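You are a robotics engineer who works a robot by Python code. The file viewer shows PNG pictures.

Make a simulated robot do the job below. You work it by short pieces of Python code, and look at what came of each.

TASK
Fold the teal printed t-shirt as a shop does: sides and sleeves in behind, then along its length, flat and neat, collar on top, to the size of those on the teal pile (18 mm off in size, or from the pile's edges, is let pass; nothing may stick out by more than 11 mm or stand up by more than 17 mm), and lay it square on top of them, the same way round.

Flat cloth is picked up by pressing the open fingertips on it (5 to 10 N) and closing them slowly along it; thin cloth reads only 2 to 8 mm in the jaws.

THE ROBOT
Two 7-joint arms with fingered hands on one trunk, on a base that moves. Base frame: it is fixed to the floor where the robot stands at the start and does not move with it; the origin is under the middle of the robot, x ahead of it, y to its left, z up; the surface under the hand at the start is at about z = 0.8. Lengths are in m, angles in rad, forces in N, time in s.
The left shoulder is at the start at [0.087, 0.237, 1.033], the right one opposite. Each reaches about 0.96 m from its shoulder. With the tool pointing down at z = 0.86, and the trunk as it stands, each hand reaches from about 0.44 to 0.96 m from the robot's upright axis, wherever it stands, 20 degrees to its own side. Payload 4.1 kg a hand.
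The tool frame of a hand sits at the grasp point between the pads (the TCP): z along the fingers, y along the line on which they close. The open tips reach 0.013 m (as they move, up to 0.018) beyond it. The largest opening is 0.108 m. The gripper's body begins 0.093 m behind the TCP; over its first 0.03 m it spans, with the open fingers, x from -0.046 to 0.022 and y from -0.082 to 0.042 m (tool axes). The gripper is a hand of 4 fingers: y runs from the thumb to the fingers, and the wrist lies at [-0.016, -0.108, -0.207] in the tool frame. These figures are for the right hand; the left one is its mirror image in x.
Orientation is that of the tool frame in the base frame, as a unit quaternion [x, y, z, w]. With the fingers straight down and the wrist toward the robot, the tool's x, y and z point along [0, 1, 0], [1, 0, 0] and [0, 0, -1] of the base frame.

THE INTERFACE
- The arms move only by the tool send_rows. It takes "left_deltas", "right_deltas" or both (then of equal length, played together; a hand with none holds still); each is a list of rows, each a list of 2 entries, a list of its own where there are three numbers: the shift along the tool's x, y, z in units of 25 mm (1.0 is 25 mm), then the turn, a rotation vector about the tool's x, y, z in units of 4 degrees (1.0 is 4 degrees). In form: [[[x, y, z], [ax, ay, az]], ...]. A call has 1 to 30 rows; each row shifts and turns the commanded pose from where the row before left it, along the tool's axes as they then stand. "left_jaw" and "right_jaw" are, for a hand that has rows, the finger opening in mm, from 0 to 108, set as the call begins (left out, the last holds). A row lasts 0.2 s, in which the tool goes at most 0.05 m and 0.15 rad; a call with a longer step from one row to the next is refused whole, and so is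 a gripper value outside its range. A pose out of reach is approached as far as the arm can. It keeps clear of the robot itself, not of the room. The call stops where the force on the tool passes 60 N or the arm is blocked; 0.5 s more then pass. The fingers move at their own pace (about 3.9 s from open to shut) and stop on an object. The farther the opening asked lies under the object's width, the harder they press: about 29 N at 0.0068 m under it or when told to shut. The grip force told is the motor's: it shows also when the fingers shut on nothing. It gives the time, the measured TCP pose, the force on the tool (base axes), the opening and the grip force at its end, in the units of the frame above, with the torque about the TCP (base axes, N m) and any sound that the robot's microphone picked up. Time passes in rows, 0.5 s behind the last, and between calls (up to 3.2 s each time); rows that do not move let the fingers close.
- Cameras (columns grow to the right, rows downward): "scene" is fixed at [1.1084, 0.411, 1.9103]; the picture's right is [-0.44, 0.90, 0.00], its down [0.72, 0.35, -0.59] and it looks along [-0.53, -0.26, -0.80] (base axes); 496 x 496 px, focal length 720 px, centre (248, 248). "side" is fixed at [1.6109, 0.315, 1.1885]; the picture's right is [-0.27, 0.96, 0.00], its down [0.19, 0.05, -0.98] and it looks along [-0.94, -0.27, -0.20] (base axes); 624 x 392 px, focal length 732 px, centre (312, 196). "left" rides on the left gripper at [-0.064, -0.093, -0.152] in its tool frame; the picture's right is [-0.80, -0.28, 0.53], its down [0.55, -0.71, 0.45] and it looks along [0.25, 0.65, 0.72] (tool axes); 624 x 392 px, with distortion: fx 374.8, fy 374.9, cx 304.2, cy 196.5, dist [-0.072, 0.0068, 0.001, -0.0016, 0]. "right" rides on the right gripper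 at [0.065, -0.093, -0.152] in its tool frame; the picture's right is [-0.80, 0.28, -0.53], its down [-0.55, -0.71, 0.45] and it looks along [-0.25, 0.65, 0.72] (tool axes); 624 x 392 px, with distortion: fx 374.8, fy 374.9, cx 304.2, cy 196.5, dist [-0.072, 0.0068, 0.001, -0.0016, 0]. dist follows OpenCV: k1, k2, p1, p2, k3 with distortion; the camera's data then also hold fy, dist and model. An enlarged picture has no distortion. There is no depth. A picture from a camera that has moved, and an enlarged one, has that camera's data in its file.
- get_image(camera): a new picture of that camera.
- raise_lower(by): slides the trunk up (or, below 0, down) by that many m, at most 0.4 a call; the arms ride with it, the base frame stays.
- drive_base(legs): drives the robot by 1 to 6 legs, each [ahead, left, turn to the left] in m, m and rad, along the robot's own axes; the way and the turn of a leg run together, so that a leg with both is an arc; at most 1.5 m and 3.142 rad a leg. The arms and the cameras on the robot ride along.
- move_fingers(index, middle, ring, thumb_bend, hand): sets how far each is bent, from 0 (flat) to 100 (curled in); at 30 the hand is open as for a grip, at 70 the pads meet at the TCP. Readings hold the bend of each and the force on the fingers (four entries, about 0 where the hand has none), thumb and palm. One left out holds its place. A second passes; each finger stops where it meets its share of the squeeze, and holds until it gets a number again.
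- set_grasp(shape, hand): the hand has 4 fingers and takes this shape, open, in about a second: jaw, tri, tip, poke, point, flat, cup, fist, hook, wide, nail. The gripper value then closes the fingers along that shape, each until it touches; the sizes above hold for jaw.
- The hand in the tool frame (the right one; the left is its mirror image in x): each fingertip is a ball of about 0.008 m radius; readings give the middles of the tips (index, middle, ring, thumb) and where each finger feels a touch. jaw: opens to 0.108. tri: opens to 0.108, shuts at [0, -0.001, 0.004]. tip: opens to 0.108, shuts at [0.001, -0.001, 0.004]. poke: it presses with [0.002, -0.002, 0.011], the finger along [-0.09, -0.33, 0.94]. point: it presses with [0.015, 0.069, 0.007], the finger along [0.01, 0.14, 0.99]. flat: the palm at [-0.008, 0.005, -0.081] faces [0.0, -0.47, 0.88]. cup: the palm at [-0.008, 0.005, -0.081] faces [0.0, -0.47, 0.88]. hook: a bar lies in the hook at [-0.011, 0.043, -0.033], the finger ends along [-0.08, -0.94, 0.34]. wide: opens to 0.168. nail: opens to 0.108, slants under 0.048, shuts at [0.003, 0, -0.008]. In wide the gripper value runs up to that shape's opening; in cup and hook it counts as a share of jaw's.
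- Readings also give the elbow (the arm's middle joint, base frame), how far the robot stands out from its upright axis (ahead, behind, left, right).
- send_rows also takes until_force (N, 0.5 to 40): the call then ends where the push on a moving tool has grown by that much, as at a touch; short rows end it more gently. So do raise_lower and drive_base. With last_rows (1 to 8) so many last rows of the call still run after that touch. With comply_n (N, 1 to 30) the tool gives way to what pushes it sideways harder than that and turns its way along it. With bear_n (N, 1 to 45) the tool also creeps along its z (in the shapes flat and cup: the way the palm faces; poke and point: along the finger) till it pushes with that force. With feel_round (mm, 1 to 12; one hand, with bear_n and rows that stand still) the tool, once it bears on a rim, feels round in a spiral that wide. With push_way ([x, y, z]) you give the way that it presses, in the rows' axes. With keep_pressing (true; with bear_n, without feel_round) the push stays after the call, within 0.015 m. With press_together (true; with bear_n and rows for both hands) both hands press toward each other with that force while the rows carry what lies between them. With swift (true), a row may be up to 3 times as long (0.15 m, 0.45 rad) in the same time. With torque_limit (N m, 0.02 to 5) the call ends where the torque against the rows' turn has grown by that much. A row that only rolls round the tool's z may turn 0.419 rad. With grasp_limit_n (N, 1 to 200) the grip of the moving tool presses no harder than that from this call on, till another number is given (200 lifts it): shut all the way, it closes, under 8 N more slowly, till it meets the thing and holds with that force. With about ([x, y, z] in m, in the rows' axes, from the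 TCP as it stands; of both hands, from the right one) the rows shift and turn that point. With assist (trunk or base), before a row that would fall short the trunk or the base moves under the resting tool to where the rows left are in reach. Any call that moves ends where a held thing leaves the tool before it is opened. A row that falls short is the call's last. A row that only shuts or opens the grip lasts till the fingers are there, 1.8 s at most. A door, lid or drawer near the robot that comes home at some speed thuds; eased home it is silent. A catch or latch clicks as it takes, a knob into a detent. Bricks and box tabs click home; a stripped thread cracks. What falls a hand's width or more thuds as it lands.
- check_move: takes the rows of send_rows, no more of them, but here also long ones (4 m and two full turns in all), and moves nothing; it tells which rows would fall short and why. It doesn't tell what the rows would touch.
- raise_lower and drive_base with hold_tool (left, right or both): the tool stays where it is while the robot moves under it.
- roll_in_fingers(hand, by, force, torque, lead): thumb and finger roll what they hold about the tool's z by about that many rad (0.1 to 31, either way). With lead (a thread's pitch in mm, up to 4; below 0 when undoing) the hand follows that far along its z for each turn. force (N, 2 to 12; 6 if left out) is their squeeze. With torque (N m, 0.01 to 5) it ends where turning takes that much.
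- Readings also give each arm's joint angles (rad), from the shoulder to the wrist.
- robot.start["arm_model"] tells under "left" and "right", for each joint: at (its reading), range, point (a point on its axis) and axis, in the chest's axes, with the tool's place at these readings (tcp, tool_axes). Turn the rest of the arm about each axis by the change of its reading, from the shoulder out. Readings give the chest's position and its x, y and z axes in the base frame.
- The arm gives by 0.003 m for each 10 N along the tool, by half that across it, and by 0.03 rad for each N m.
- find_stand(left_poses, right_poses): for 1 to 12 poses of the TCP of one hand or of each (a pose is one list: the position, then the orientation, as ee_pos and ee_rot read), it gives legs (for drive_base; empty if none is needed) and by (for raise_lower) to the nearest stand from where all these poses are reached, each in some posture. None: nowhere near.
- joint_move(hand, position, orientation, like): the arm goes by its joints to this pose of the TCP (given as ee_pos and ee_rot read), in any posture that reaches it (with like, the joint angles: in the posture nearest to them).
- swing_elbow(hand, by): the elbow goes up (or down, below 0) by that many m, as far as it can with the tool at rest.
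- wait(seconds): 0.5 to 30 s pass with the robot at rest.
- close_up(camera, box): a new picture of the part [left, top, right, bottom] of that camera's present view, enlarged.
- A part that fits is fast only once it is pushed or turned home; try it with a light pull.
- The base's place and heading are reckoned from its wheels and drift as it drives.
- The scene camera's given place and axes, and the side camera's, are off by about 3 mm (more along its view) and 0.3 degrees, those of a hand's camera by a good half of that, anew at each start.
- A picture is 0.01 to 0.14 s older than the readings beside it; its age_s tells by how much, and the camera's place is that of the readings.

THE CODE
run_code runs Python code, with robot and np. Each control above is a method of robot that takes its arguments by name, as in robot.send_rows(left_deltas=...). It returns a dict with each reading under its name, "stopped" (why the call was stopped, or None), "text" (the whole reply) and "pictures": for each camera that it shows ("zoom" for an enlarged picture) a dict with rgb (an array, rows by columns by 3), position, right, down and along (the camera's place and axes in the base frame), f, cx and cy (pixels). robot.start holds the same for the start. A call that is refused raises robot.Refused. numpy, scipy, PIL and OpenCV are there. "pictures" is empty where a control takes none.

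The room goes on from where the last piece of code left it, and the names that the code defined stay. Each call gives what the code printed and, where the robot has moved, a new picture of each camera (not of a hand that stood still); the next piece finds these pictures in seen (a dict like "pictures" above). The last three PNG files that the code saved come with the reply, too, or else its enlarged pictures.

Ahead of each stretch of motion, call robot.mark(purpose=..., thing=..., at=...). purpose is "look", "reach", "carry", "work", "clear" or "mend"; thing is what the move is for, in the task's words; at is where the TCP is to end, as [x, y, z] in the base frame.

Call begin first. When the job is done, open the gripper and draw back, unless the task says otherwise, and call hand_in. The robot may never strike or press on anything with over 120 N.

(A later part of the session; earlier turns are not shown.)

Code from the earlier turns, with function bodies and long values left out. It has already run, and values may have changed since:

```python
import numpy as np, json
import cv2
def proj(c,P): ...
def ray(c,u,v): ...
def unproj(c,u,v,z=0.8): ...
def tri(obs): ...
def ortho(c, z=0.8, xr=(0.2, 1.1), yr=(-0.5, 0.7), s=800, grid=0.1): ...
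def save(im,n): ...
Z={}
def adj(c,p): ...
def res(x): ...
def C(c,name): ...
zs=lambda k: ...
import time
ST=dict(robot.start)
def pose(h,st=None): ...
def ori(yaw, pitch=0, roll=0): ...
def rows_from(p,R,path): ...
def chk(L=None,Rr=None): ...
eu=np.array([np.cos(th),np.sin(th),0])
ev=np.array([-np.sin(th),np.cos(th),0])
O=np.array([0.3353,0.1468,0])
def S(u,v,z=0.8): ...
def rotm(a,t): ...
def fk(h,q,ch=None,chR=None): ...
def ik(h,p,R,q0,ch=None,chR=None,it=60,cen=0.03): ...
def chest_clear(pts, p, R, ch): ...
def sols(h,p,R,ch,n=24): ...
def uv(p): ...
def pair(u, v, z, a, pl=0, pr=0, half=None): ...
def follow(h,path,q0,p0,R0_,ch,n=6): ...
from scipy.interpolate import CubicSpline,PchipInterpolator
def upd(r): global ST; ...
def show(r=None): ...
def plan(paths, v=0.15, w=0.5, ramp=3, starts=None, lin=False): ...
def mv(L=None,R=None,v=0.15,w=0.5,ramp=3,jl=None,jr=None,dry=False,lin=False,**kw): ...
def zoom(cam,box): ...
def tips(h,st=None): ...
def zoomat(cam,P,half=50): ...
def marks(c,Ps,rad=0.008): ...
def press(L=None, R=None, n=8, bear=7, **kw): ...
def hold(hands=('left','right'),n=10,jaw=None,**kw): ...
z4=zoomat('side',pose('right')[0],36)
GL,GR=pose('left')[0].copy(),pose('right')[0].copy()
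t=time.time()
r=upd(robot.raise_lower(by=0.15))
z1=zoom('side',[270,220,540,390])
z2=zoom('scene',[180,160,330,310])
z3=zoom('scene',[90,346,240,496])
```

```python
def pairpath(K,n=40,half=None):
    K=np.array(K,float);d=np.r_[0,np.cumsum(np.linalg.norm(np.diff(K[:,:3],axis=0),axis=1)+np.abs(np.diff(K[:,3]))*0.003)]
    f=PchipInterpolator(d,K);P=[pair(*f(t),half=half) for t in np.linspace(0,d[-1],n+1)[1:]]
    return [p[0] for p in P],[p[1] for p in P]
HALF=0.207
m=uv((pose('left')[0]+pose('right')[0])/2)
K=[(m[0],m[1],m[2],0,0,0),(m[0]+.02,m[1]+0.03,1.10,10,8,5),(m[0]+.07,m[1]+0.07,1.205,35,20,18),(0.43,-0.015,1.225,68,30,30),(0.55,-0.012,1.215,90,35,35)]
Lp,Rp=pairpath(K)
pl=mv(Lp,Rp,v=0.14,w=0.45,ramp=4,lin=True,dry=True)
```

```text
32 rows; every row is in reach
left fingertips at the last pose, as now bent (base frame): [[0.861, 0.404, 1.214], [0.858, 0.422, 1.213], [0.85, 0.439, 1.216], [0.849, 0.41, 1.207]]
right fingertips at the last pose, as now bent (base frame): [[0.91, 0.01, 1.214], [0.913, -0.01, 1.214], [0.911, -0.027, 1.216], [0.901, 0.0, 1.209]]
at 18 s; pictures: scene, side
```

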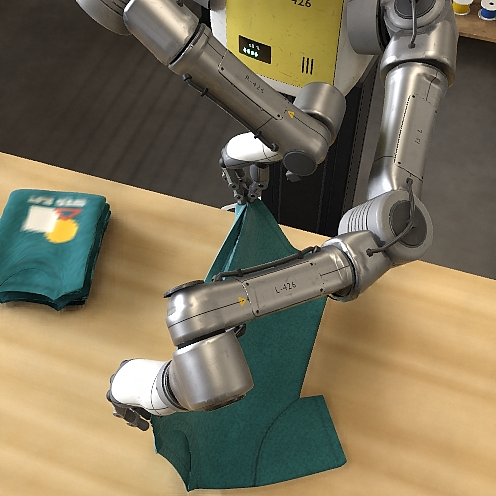

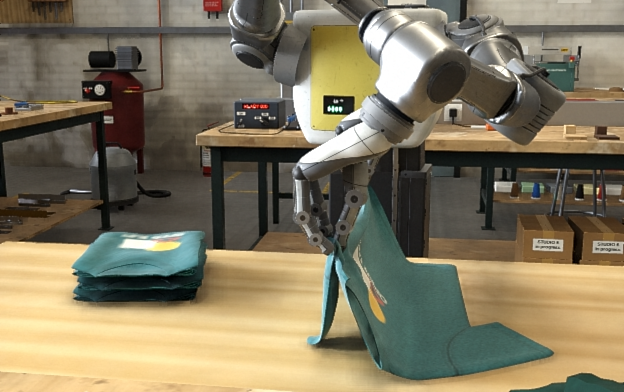

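```python
robot.mark(purpose='work',thing='teal t-shirt, lift clear and turn it over',at=list(map(float,Lp[-1][0])))
r=mv(Lp,Rp,v=0.155,w=0.48,ramp=4,lin=True)
```

```text
stopped: None t 23.9 chest [0.0063, 0.0018, 1.1747]
left uvz [0.5483 0.1964 1.2157] xy [0.8535 0.4126] F [-1.5, 1.0, -1.3] open 0.0 grip 29.4 ff [0.1, 0.1, 0.0, 0.1, 0.0, 0.1] q [1.045, 0.899, -0.382, 1.499, 0.482, -1.126, 0.642]
right uvz [ 0.549  -0.2197  1.2173] xy [0.9082 0.0001] F [-1.7, 1.9, -1.3] open 0.0 grip 29.3 ff [0.0, 0.1, 0.0, 0.0, 0.0, 0.0] q [2.012, 0.545, -1.845, 0.88, -1.911, 0.565, -2.044]
left err mm [-1.9  1.1  0.7] deg 0.25
right err mm [-0.9 -0.9  2.3] deg 0.24
at 24 s; pictures: scene, right, left, side
```

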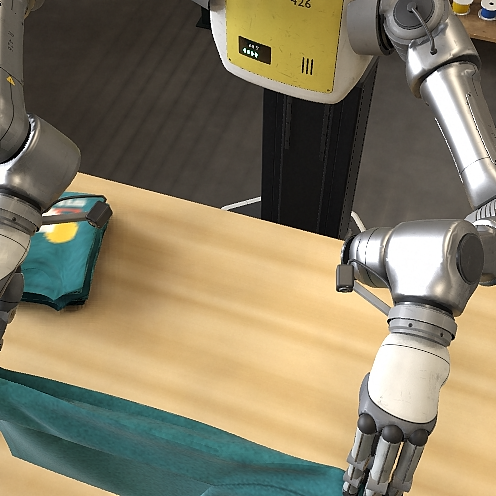

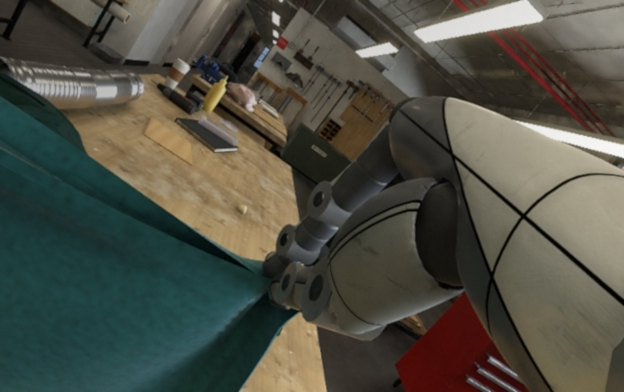

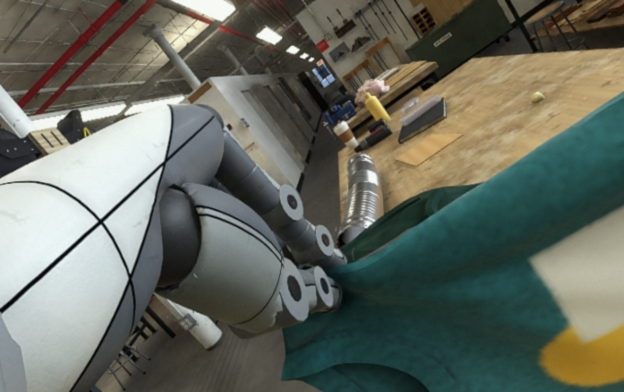

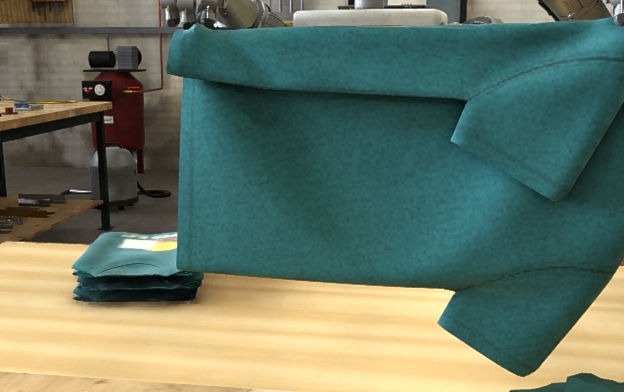

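```python
def onplane_u(c,px,py,u):
    d=ray(c,px,py);p=np.array(c['position']);t=(u-(p-O)@eu)/(d@eu);return uv(p+t*d)
sd=C(seen['side'],'side')
for n,p in dict(tip=(522,376),hem=(177,268),flaphem=(167,72),pit=(466,101),fliptip=(560,201),pit2=(455,291)).items(): print(n,onplane_u(sd,*p,0.555))
m=uv((pose('left')[0]+pose('right')[0])/2)
K=[(m[0],m[1],m[2],90,35,35),(0.50,-0.012,1.17,90,34,34),(0.36,-0.012,1.035,90,30,30),(0.22,-0.012,0.895,90,24,24),(0.165,-0.012,0.842,90,21,21),(0.125,-0.012,0.826,90,20,20)]
Lp,Rp=pairpath(K,half=0.208)
pl=mv(Lp,Rp,v=0.125,w=0.45,ramp=4,lin=True,dry=True)
```

```text
tip [0.555  0.1151 0.8517]
hem [ 0.555  -0.253   0.9522]
flaphem [ 0.555  -0.2557  1.1615]
pit [0.555  0.0465 1.135 ]
fliptip [0.555  0.1411 1.0382]
pit2 [0.555  0.0433 0.9407]
28 rows; every row is in reach
left fingertips at the last pose, as now bent (base frame): [[0.441, 0.347, 0.821], [0.438, 0.368, 0.82], [0.431, 0.383, 0.824], [0.428, 0.355, 0.818]]
right fingertips at the last pose, as now bent (base frame): [[0.486, -0.045, 0.822], [0.492, -0.064, 0.822], [0.489, -0.081, 0.826], [0.479, -0.054, 0.82]]
at 25 s; pictures: scene, side
```

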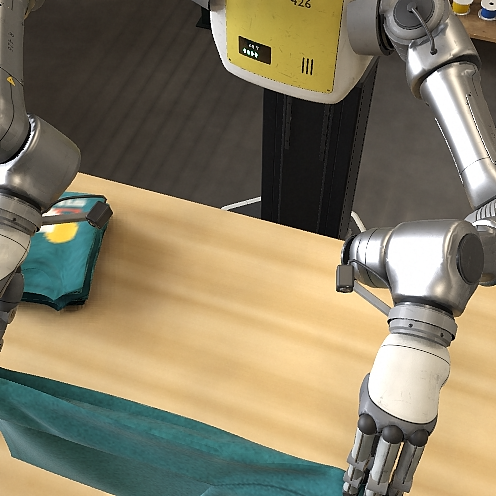

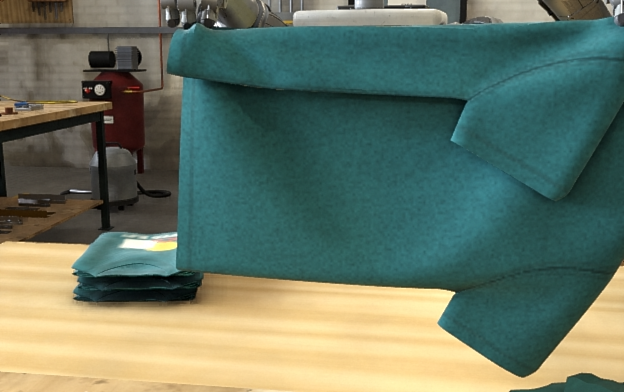

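```python
robot.mark(purpose='work',thing='teal t-shirt, lay face down with the first side folded in',at=list(map(float,Lp[-1][0])))
r=mv(Lp,Rp,v=0.125,w=0.45,ramp=4,lin=True)
def orthoT(c,z=0.803,ur=(0.0,0.62),vr=(-0.34,0.34),s=1400,grid=0.05):
    # table frame: up=+u, left=+v
    H=int((ur[1]-ur[0])*s);W=int((vr[1]-vr[0])*s)
    U=ur[1]-(np.arange(H)+.5)/s;V=vr[1]-(np.arange(W)+.5)/s;VV,UU=np.meshgrid(V,U)
    P=O+UU[...,None]*eu+VV[...,None]*ev+[0,0,z]
    q=proj(c,P).astype(np.float32)
    if 'dist' in c:
        d=P-c['position'];bad=(d@c['along'])<0.6*np.linalg.norm(d,axis=-1);q[bad]=-100
    im=cv2.remap(np.ascontiguousarray(c['rgb']),q[...,0]-0.5,q[...,1]-0.5,cv2.INTER_CUBIC)
    if grid:
        ov=im.copy()
        for x in np.arange(np.ceil(ur[0]/grid-1e-6)*grid,ur[1],grid):
            r=int((ur[1]-x)*s);cv2.line(ov,(0,r),(W,r),(255,255,255),1)
            for I in(im,ov):cv2.putText(I,'%.2f'%x,(2,r-2),0,0.4,(255,0,0),1)
        for y in np.arange(np.ceil(vr[0]/grid-1e-6)*grid,vr[1],grid):
            k=int((vr[1]-y)*s);cv2.line(ov,(k,0),(k,H),(255,255,255),1)
            for I in(im,ov):cv2.putText(I,'%.2f'%y,(k+2,12),0,0.4,(255,0,0),1)
        im=cv2.addWeighted(im,0.75,ov,0.25,0)
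    return im
def tiles(cam,P,n=2,**kw):
    # sharper ortho from n x n enlarged tiles around the points P
    c=C(robot.get_image(camera=cam)['pictures'][cam],cam);H,W=c['rgb'].shape[:2];q=proj(c,np.array(P))
    l,t=np.clip(q.min(0),0,None);rr,bb=np.minimum(q.max(0),[W,H]);out=None
    for i in range(n):
        for j in range(n):
            box=[max(0,l+(rr-l)*i/n-4),max(0,t+(bb-t)*j/n-4),min(W,l+(rr-l)*(i+1)/n+4),min(H,t+(bb-t)*(j+1)/n+4)]
            z=zoom(cam,box);im=orthoT(z,**kw)
            w=dict(z);w['rgb']=np.full_like(z['rgb'],255);k2=dict(kw);k2['grid']=0
            m=cv2.erode((orthoT(w,**k2)[...,0]>250).astype(np.uint8),np.ones((3,3)))>0
            if out is None: out=im
            else: out[m]=im[m]
    return out
def top(cam='scene',ur=(0.0,0.62),vr=(-0.34,0.34),z=0.803,n=2,**kw):
    return tiles(cam,[S(u,v,z) for u in ur for v in vr],n,ur=ur,vr=vr,z=z,**kw)
save(top(),'a.png')
```

```text
stopped: None t 31.2 chest [0.003, 0.0014, 1.1753]
left uvz [0.1257 0.1951 0.8249] xy [0.4346 0.3565] F [1.0, 1.8, -0.4] open 0.0 grip 29.4 ff [0.0, 0.0, 0.0, 0.0, 0.0, 0.0] q [-0.374, 0.792, -0.319, 2.456, -0.195, -1.049, 0.962]
right uvz [ 0.1236 -0.2192  0.8263] xy [ 0.4863 -0.0545] F [-0.2, 0.9, -0.4] open 0.0 grip 28.5 ff [0.0, 0.0, 0.0, 0.1, 0.0, 0.0] q [1.609, 0.513, -1.981, 2.304, -2.836, 1.616, -0.829]
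left err mm [ 0.8 -0.9 -1.1] deg 0.56
right err mm [-1.5  0.6  0.3] deg 0.1
at 31 s; pictures: scene, right, left, side, a.png
```

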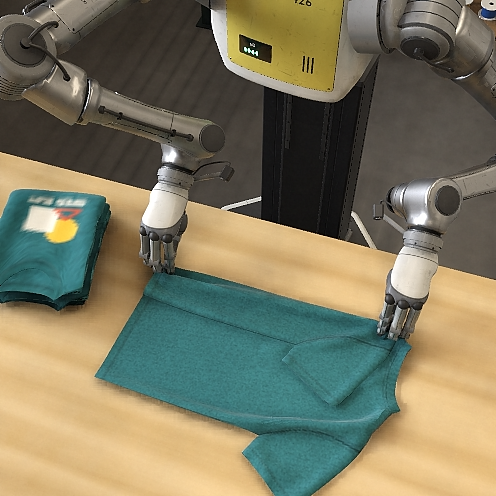

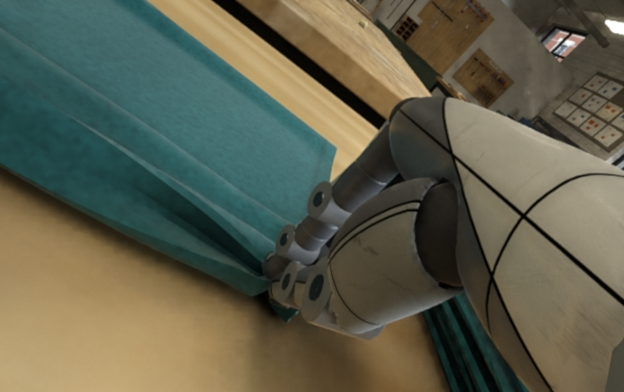

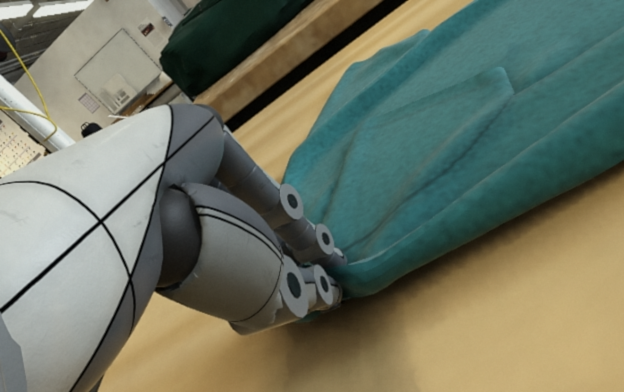

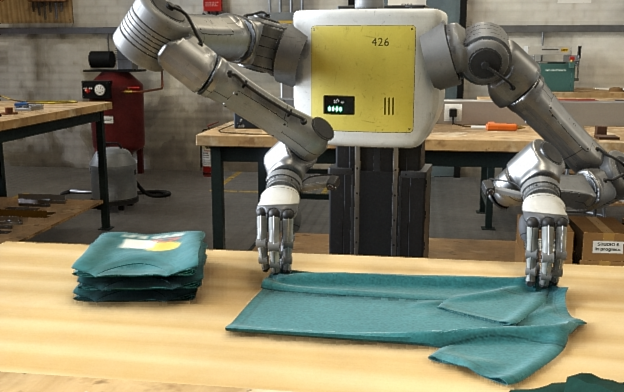

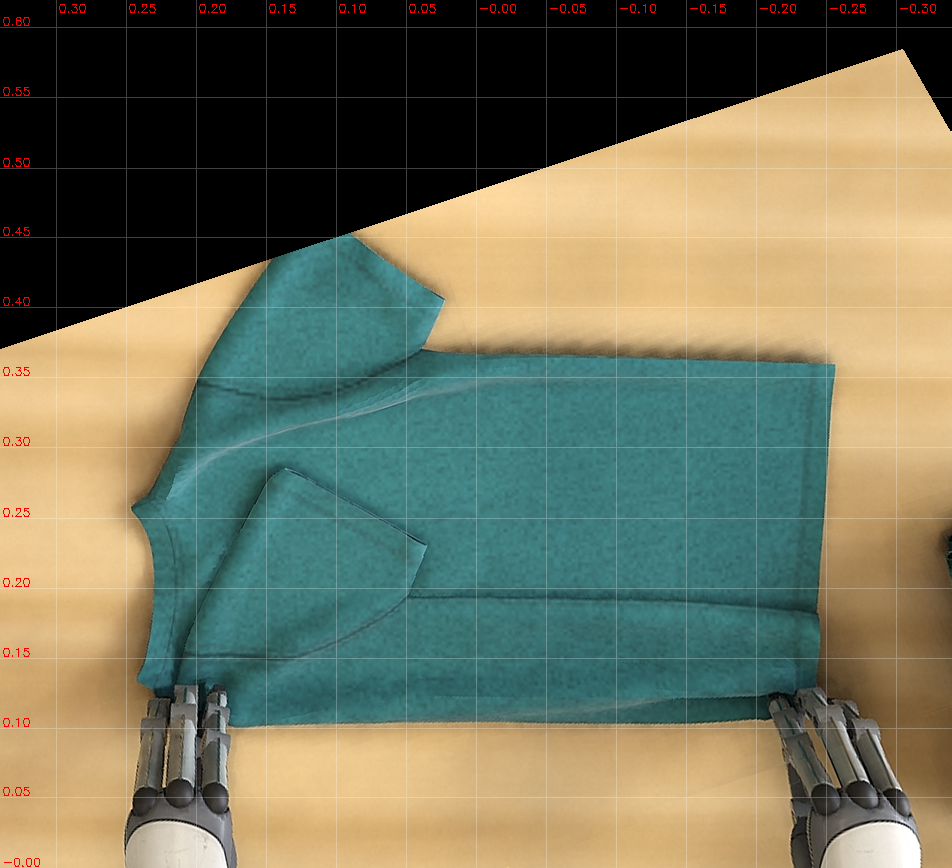

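```python
z1=zoom('side',[210,255,400,375]);z2=zoom('side',[400,265,600,391]);z3=zoom('right',[200,60,400,186]);z4=zoom('left',[260,0,560,188])
z5=zoom('scene',[80,300,220,440]);z6=zoom('scene',[230,336,420,496])
save(np.vstack([z1['rgb'],z2['rgb']]),'a.png');save(np.vstack([z3['rgb'],z4['rgb']]),'b.png');save(np.vstack([z5['rgb'],z6['rgb']]),'c.png')
```

```text
at 31 s; pictures: a.png, b.png, c.png
```

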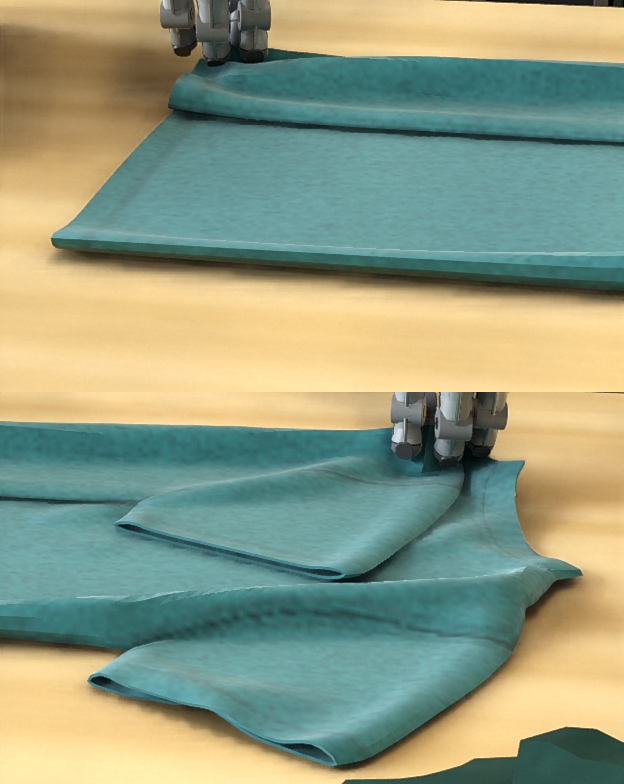

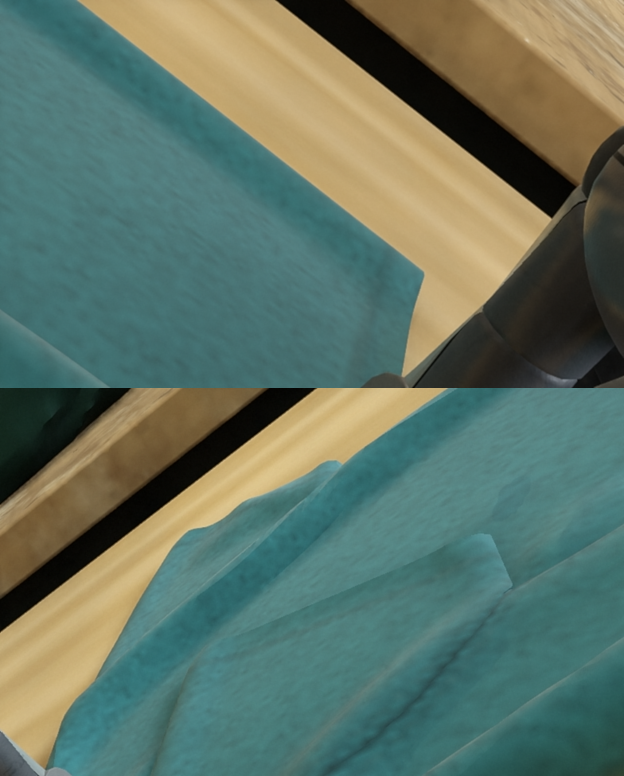

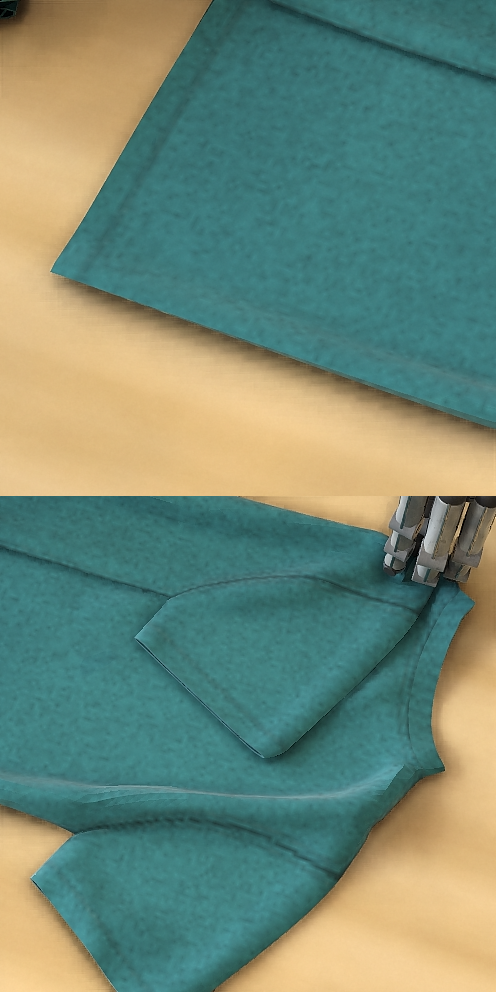

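```python
def T(*o):
    P,e=tri(o);return np.round(uv(P),4),e
print('hem far corner',T((z1,51,243),(z5,51,271),(z3,424,272)))
print('cuff lo far',T((z2,88,682-392),(z6,31,879-496),(z4,331,461-388)))
print('cuff lo near',T((z2,114,524-392),(z6,134,636-496),(z4,487,534-388)))
print('collar far',T((z2,582,574-392),(z6,444,771-496)))
print('collar near',T((z2,524,461-392),(z6,475,599-496)))
print('pit near',T((z2,150,499-392),(z6,170,598-496),(z4,512,587-388)))
print('pit far',T((z2,142,647-392),(z6,75,833-496)))
print('flap hem corner',T((z1,168,105),(z5,213,0)))
z7=zoom('side',[215,300,319,365]);z8=zoom('side',[380,305,484,370]);z9=zoom('scene',[85,330,168,413])
save(np.vstack([z7['rgb'],z8['rgb']]),'a.png');save(z9['rgb'],'b.png')
```

```text
hem far corner (array([ 0.3627, -0.2543,  0.8078]), [array([ 0.3, -5.1]), array([-0.7,  2.9]), array([-2.3,  3.3])])
cuff lo far (array([0.4078, 0.0233, 0.8025]), [array([ 4.4, -4.2]), array([0.6, 3.3]), array([ 5.6, -1.5])])
cuff lo near (array([0.2316, 0.0355, 0.8059]), [array([ 0.3, -1.6]), array([1.2, 1.8]), array([ 4.2, -1.5])])
collar far (array([0.2575, 0.2461, 0.8015]), [array([0.2, 0. ]), array([-0.1, -0.1])])
collar near (array([0.139 , 0.2413, 0.816 ]), [array([-1. , -0.2]), array([0.7, 0.3])])
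pit near (array([0.1958, 0.0509, 0.806 ]), [array([-5.7, -0.2]), array([2.9, 0.4]), array([-3.5,  0.9])])
pit far (array([0.3701, 0.0415, 0.8018]), [array([-6.9, -1.7]), array([4.3, 2.2])])
flap hem corner (array([ 0.1999, -0.2398,  0.8132]), [array([-1.1, -0.4]), array([1.2, 0.4])])
at 31 s; pictures: a.png, b.png
```

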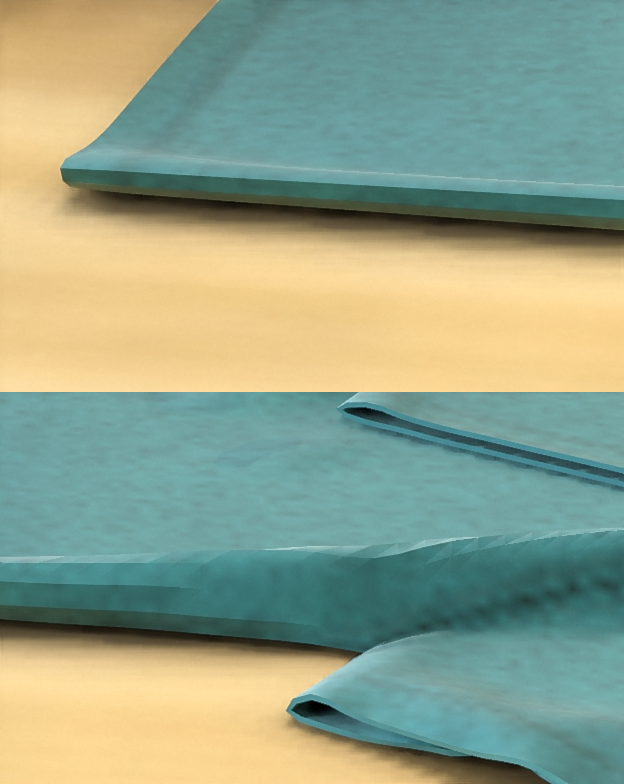

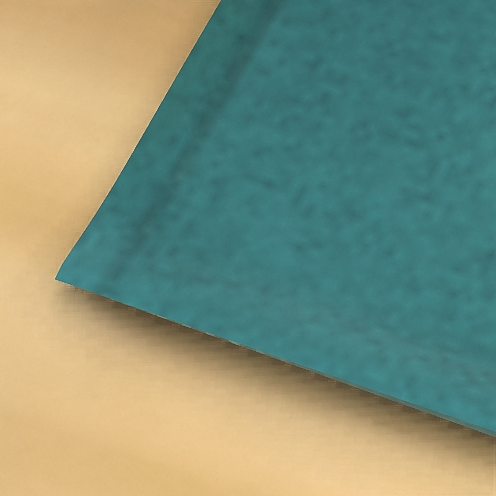

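```python
m=uv((pose('left')[0]+pose('right')[0])/2)
K=[(m[0],m[1],m[2],90,20,20),(0.09,-0.012,0.826,90,12,12),(0.05,-0.012,0.824,90,2,2)]
Lp,Rp=pairpath(K,half=0.208,n=10)
pl=mv(Lp,Rp,v=0.07,w=0.3,ramp=3,lin=True,dry=True)
```

```text
9 rows; left hand would fall short: row 6, 7, 8 (row 6: joint 3, 4 at its end (1 is at the shoulder); short by 0.007 m and 0.035 rad; another posture of the arm reaches the last pose; with assist the robot looks for a place from which the rows are in reach)
left fingertips at the last pose, as now bent (base frame): [[0.365, 0.339, 0.819], [0.361, 0.359, 0.818], [0.356, 0.375, 0.824], [0.352, 0.346, 0.819]]
right fingertips at the last pose, as now bent (base frame): [[0.412, -0.056, 0.82], [0.416, -0.074, 0.819], [0.416, -0.092, 0.824], [0.406, -0.065, 0.82]]
at 31 s; pictures: scene, side
```

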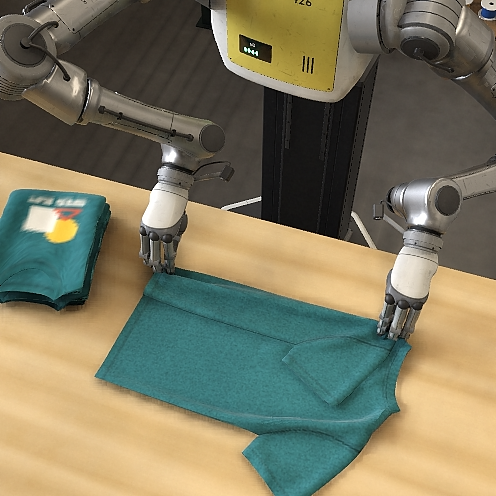

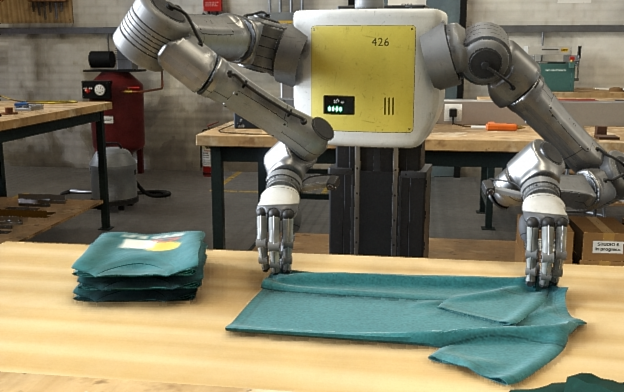

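```python
robot.mark(purpose='mend',thing='teal t-shirt, draw it nearer to unroll the tucked far edge',at=list(map(float,pose('left')[0]-0.07*eu)))
r=upd(robot.drive_base(legs=[[-0.07*eu[0],-0.07*eu[1],0]]));show(r);print(r['robot x, y, heading'])
z7=zoom('side',[215,260,415,385]);z8=zoom('side',[390,260,590,385])
save(np.vstack([z7['rgb'],z8['rgb']]),'b.png');save(top(ur=(-0.05,0.5)),'a.png')
```

```text
stopped: None t 32.9 chest [-0.0664, -0.0077, 1.1753]
left uvz [0.0552 0.1955 0.8242] xy [0.3647 0.3478] F [-0.1, 0.5, -1.0] open 0.0 grip 29.4 ff [0.0, 0.1, 0.1, 0.1, 0.0, 0.1] q [-0.37, 0.796, -0.323, 2.457, -0.192, -1.058, 0.96]
right uvz [ 0.0538 -0.2188  0.8258] xy [ 0.417  -0.0632] F [-0.7, 1.7, -0.6] open 0.0 grip 28.9 ff [0.0, 0.0, 0.0, 0.1, 0.1, 0.1] q [1.609, 0.513, -1.981, 2.304, -2.834, 1.616, -0.831]
[-0.0698, -0.0102, -0.008]
at 33 s; pictures: scene, right, left, side, b.png, a.png
```

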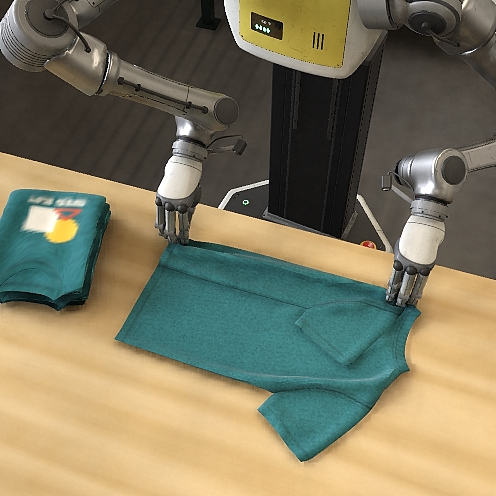

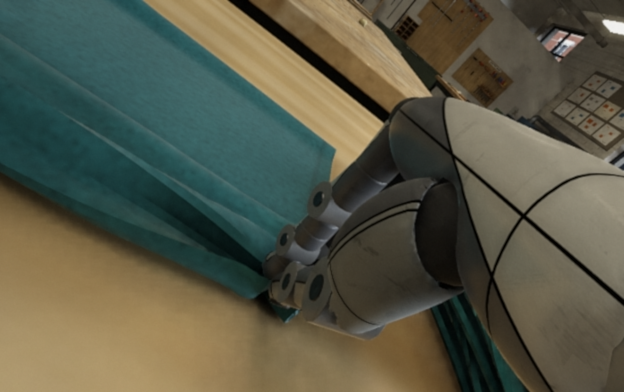

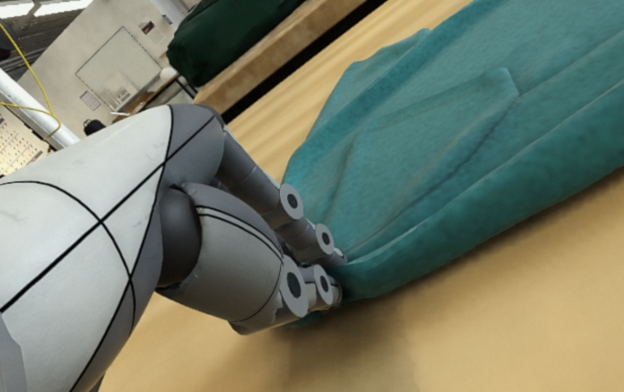

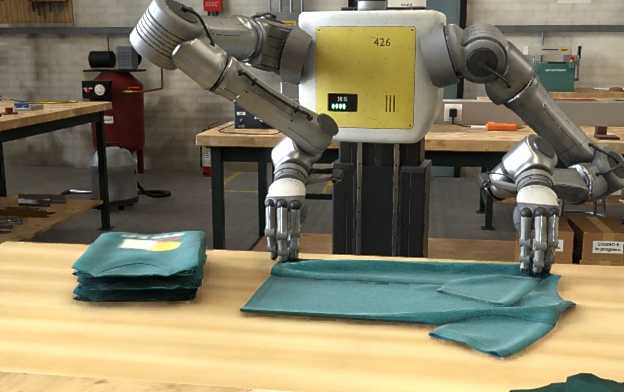

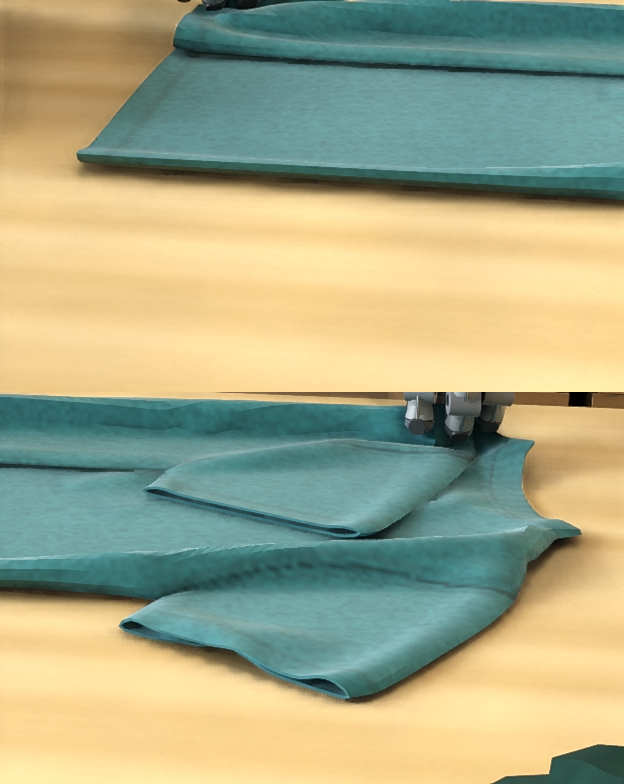

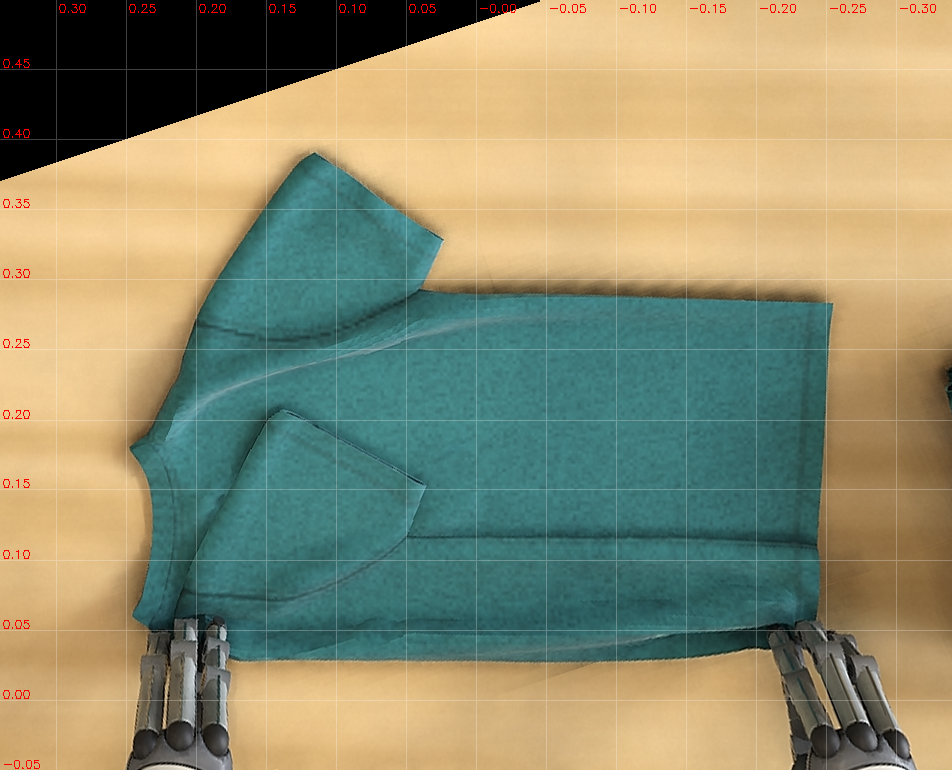

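```python
print(ST['chest axes'],ST['robot x, y, heading'])
z1=zoomat('scene',pose('left')[0],42);z2=zoomat('scene',pose('right')[0],42)
z3=zoomat('side',pose('left')[0],33);z4=zoomat('side',pose('right')[0],33)
save(np.hstack([marks(z2,tips('right')),marks(z1,tips('left'))]),'a.png');save(np.vstack([marks(z4,tips('right')),marks(z3,tips('left'))]),'b.png')
m=uv((pose('left')[0]+pose('right')[0])/2)
K=[(m[0],m[1],m[2],90,20,20),(0.10,-0.012,0.92,90,24,24),(0.20,-0.012,1.06,90,30,30),(0.34,-0.012,1.175,90,36,38),(0.50,-0.012,1.19,90,38,42)]
Lp,Rp=pairpath(K,half=0.208)
pl=mv(Lp,Rp,v=0.14,w=0.45,ramp=4,lin=True,dry=True)
```

```text
[[1.0, 0.0008, -0.0029], [-0.0008, 1.0, -0.0013], [0.0029, 0.0013, 1.0]] [-0.0698, -0.0102, -0.008]
27 rows; every row is in reach
left fingertips at the last pose, as now bent (base frame): [[0.812, 0.396, 1.189], [0.809, 0.417, 1.188], [0.801, 0.432, 1.191], [0.801, 0.404, 1.182]]
right fingertips at the last pose, as now bent (base frame): [[0.86, 0.002, 1.188], [0.865, -0.016, 1.189], [0.862, -0.034, 1.191], [0.855, -0.007, 1.184]]
at 33 s; pictures: scene, side, a.png, b.png
```

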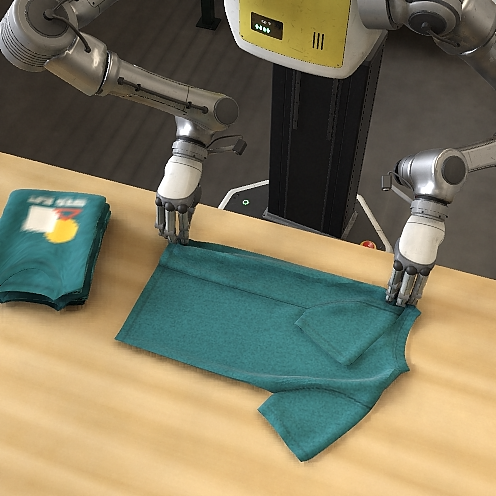

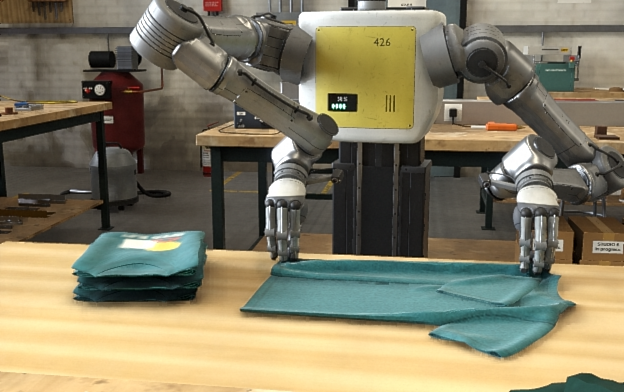

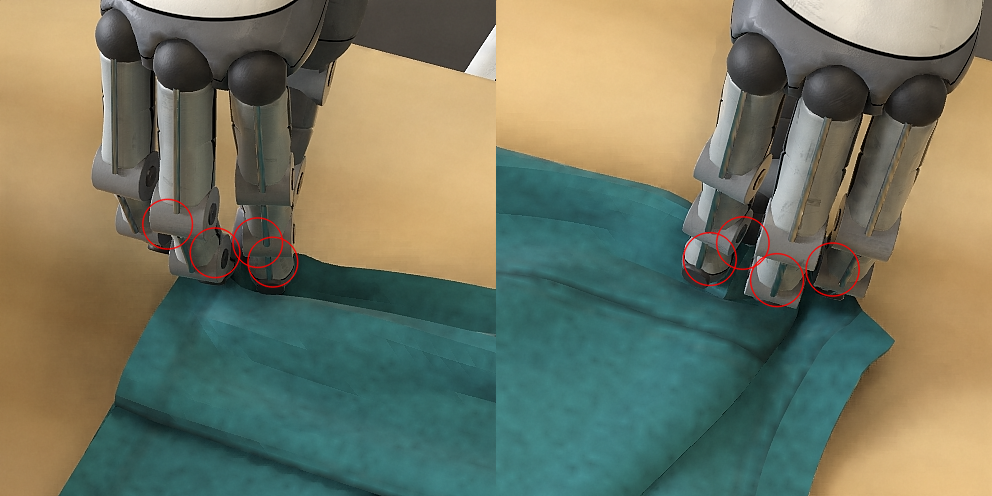

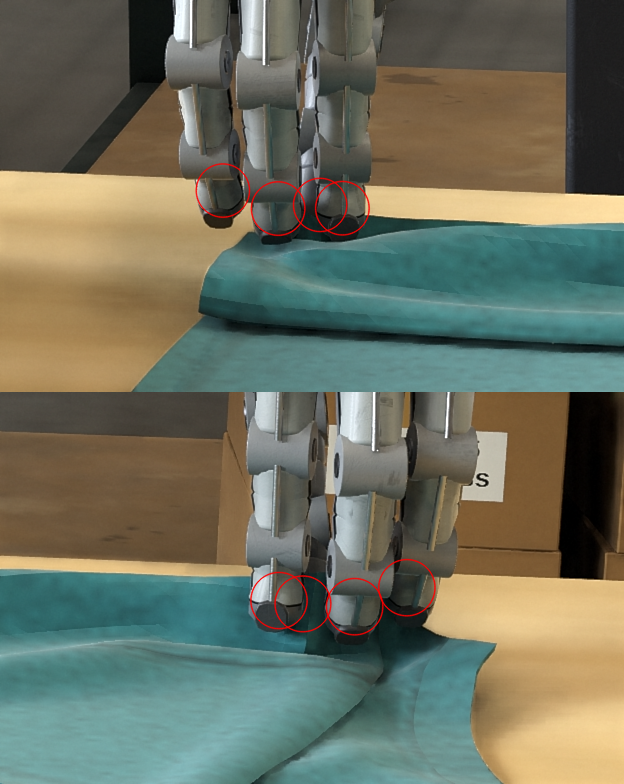

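```python
robot.mark(purpose='mend',thing='teal t-shirt, let it hang to drop out the tucked edge',at=list(map(float,Lp[-1][0])))
r=mv(Lp,Rp,v=0.135,w=0.45,ramp=5,lin=True)
z1=zoom('side',[150,130,460,325]);z2=zoom('side',[380,220,624,373])
save(np.vstack([z1['rgb'],z2['rgb']]),'a.png')
```

```text
stopped: None t 42.1 chest [-0.0634, -0.0073, 1.1752]
left uvz [0.4995 0.1956 1.1906] xy [0.8052 0.4055] F [-0.4, -1.5, 0.8] open 0.0 grip 29.3 ff [0.0, 0.0, 0.1, 0.1, 0.0, 0.0] q [1.751, 1.26, -1.922, 1.456, 0.37, -0.504, 1.756]
right uvz [ 0.4988 -0.2209  1.1906] xy [ 0.8585 -0.0076] F [-1.2, 2.0, -1.3] open 0.0 grip 28.9 ff [0.0, 0.0, 0.0, 0.0, 0.0, 0.0] q [1.963, 0.511, -1.84, 0.918, -2.292, 0.546, -1.695]
left err mm [-0.5 -0.5  0.6] deg 0.19
right err mm [-1.1 -1.1  0.6] deg 0.13
at 43 s; pictures: scene, right, left, side, a.png
```

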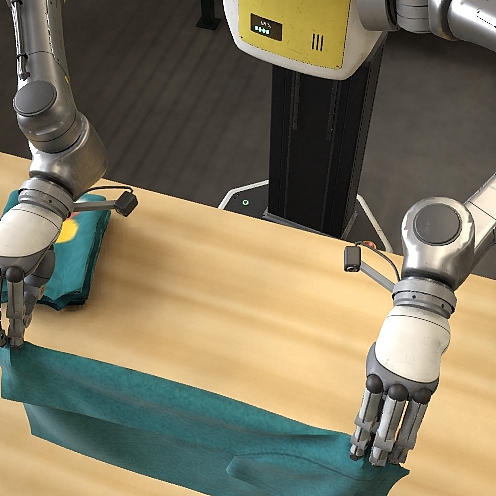

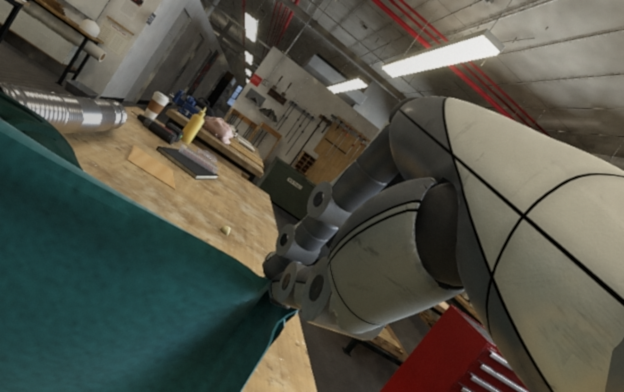

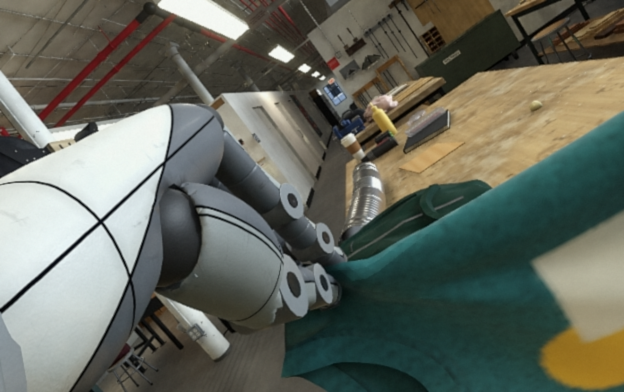

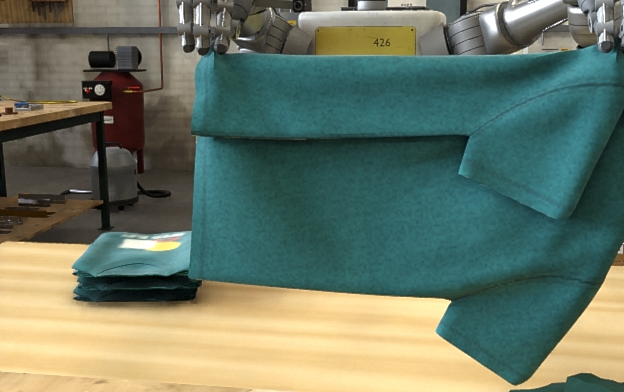

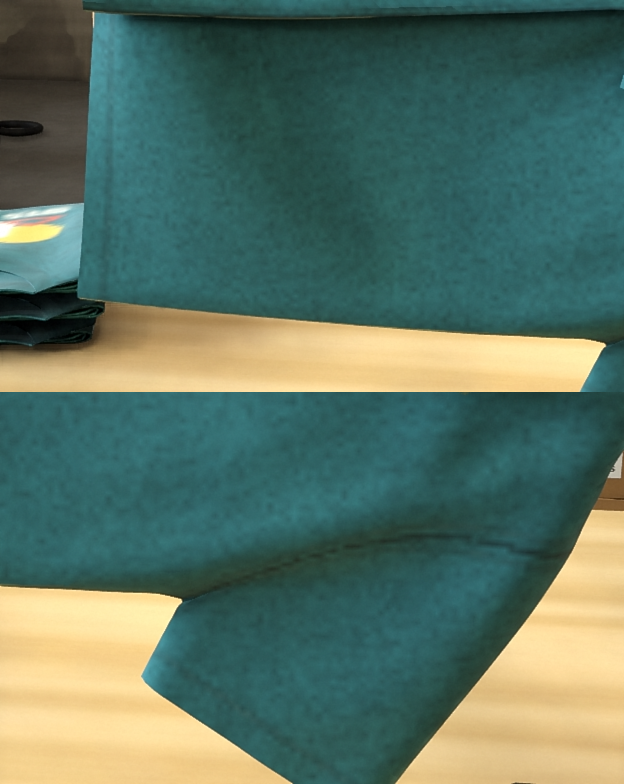

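```python
sd=C(seen['side'],'side');sc=C(seen['scene'],'scene')
for n,p in dict(tip=(513,383),hem=(189,278),flaphem=(191,134),pit=(472,135),fliptip=(563,219),pit2=(451,300),mid=(320,291)).items(): print(n,onplane_u(sd,*p,0.505))
z1=zoom('side',[160,240,264,305]);z2=zoom('scene',[0,380,83,463]);z3=zoom('side',[400,265,504,330]);z4=zoom('scene',[20,400,220,496])
save(np.vstack([z1['rgb'],z3['rgb']]),'a.png');save(np.vstack([z2['rgb'],z4['rgb']]),'b.png')
print(T((sd,189,278),(sc,31,433)))
```

```text
tip [0.505  0.1137 0.8198]
hem [ 0.505  -0.2564  0.9248]
flaphem [ 0.505  -0.2483  1.0921]
pit [0.505  0.0572 1.0961]
fliptip [0.505  0.1549 1.0088]
pit2 [0.505  0.0423 0.9133]
mid [ 0.505  -0.1035  0.9165]
(array([ 0.5184, -0.2537,  0.9297]), [array([-1.4, -0.5]), array([1.2, 0.3])])
at 43 s; pictures: a.png, b.png
```

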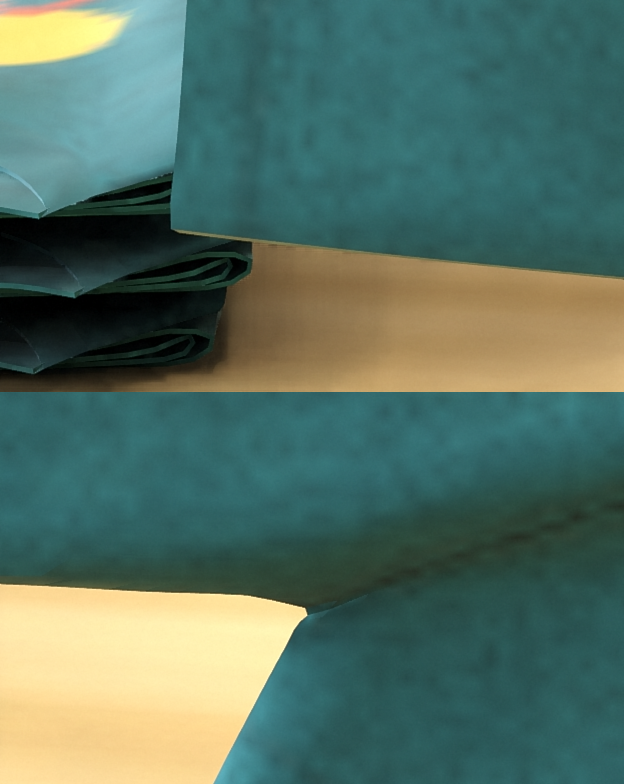

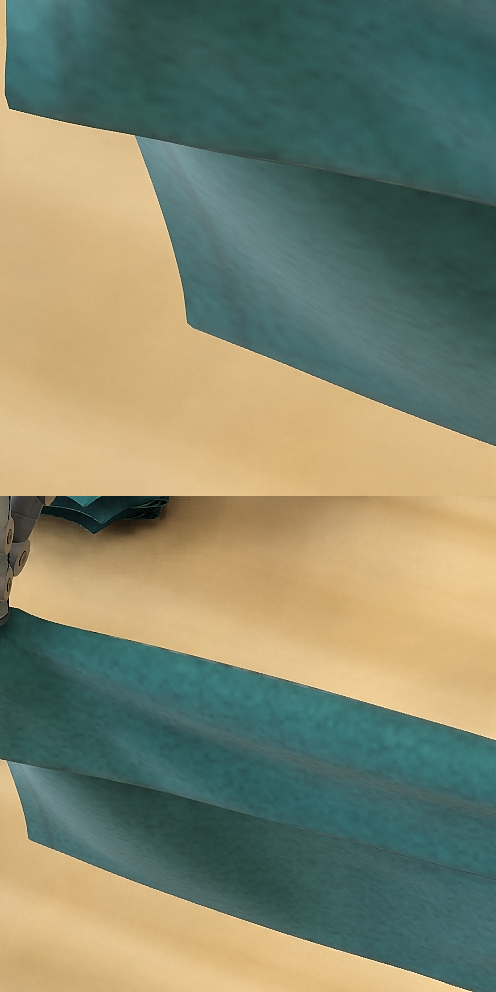

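```python
m=uv((pose('left')[0]+pose('right')[0])/2)
K=[(m[0],m[1],m[2],90,38,42),(0.465,-0.012,1.166,90,37,40),(0.38,-0.012,1.135,90,35,37),(0.28,-0.012,1.07,90,32,32),(0.225,-0.012,1.022,90,30,30)]
Lp,Rp=pairpath(K,half=0.208)
robot.mark(purpose='work',thing='teal t-shirt, lay face down with the first side folded in',at=list(map(float,pair(0.07,-0.012,0.826,90)[0][0])))
r=mv(Lp,Rp,v=0.15,w=0.45,ramp=4,lin=True)
z1=zoom('side',[200,260,400,385]);z2=zoom('side',[390,266,590,391])
save(np.vstack([z1['rgb'],z2['rgb']]),'a.png')
```

```text
stopped: None t 46.8 chest [-0.0651, -0.0074, 1.1761]
left uvz [0.2254 0.1955 1.0223] xy [0.5334 0.3699] F [1.4, -0.7, -0.6] open 0.0 grip 29.1 ff [0.0, 0.0, 0.0, 0.1, 0.0, 0.1] q [1.492, 1.682, -1.993, 2.339, -0.093, -0.946, 2.03]
right uvz [ 0.2253 -0.2194  1.022 ] xy [ 0.5871 -0.0415] F [-0.4, 0.5, 0.5] open 0.0 grip 28.8 ff [0.1, 0.0, 0.0, 0.0, 0.0, 0.1] q [1.943, 0.763, -1.841, 2.04, -2.606, 1.201, -1.133]
left err mm [ 0.4 -0.4  0.3] deg 0.21
right err mm [0.2 0.7 0. ] deg 0.35
at 47 s; pictures: scene, right, left, side, a.png
```

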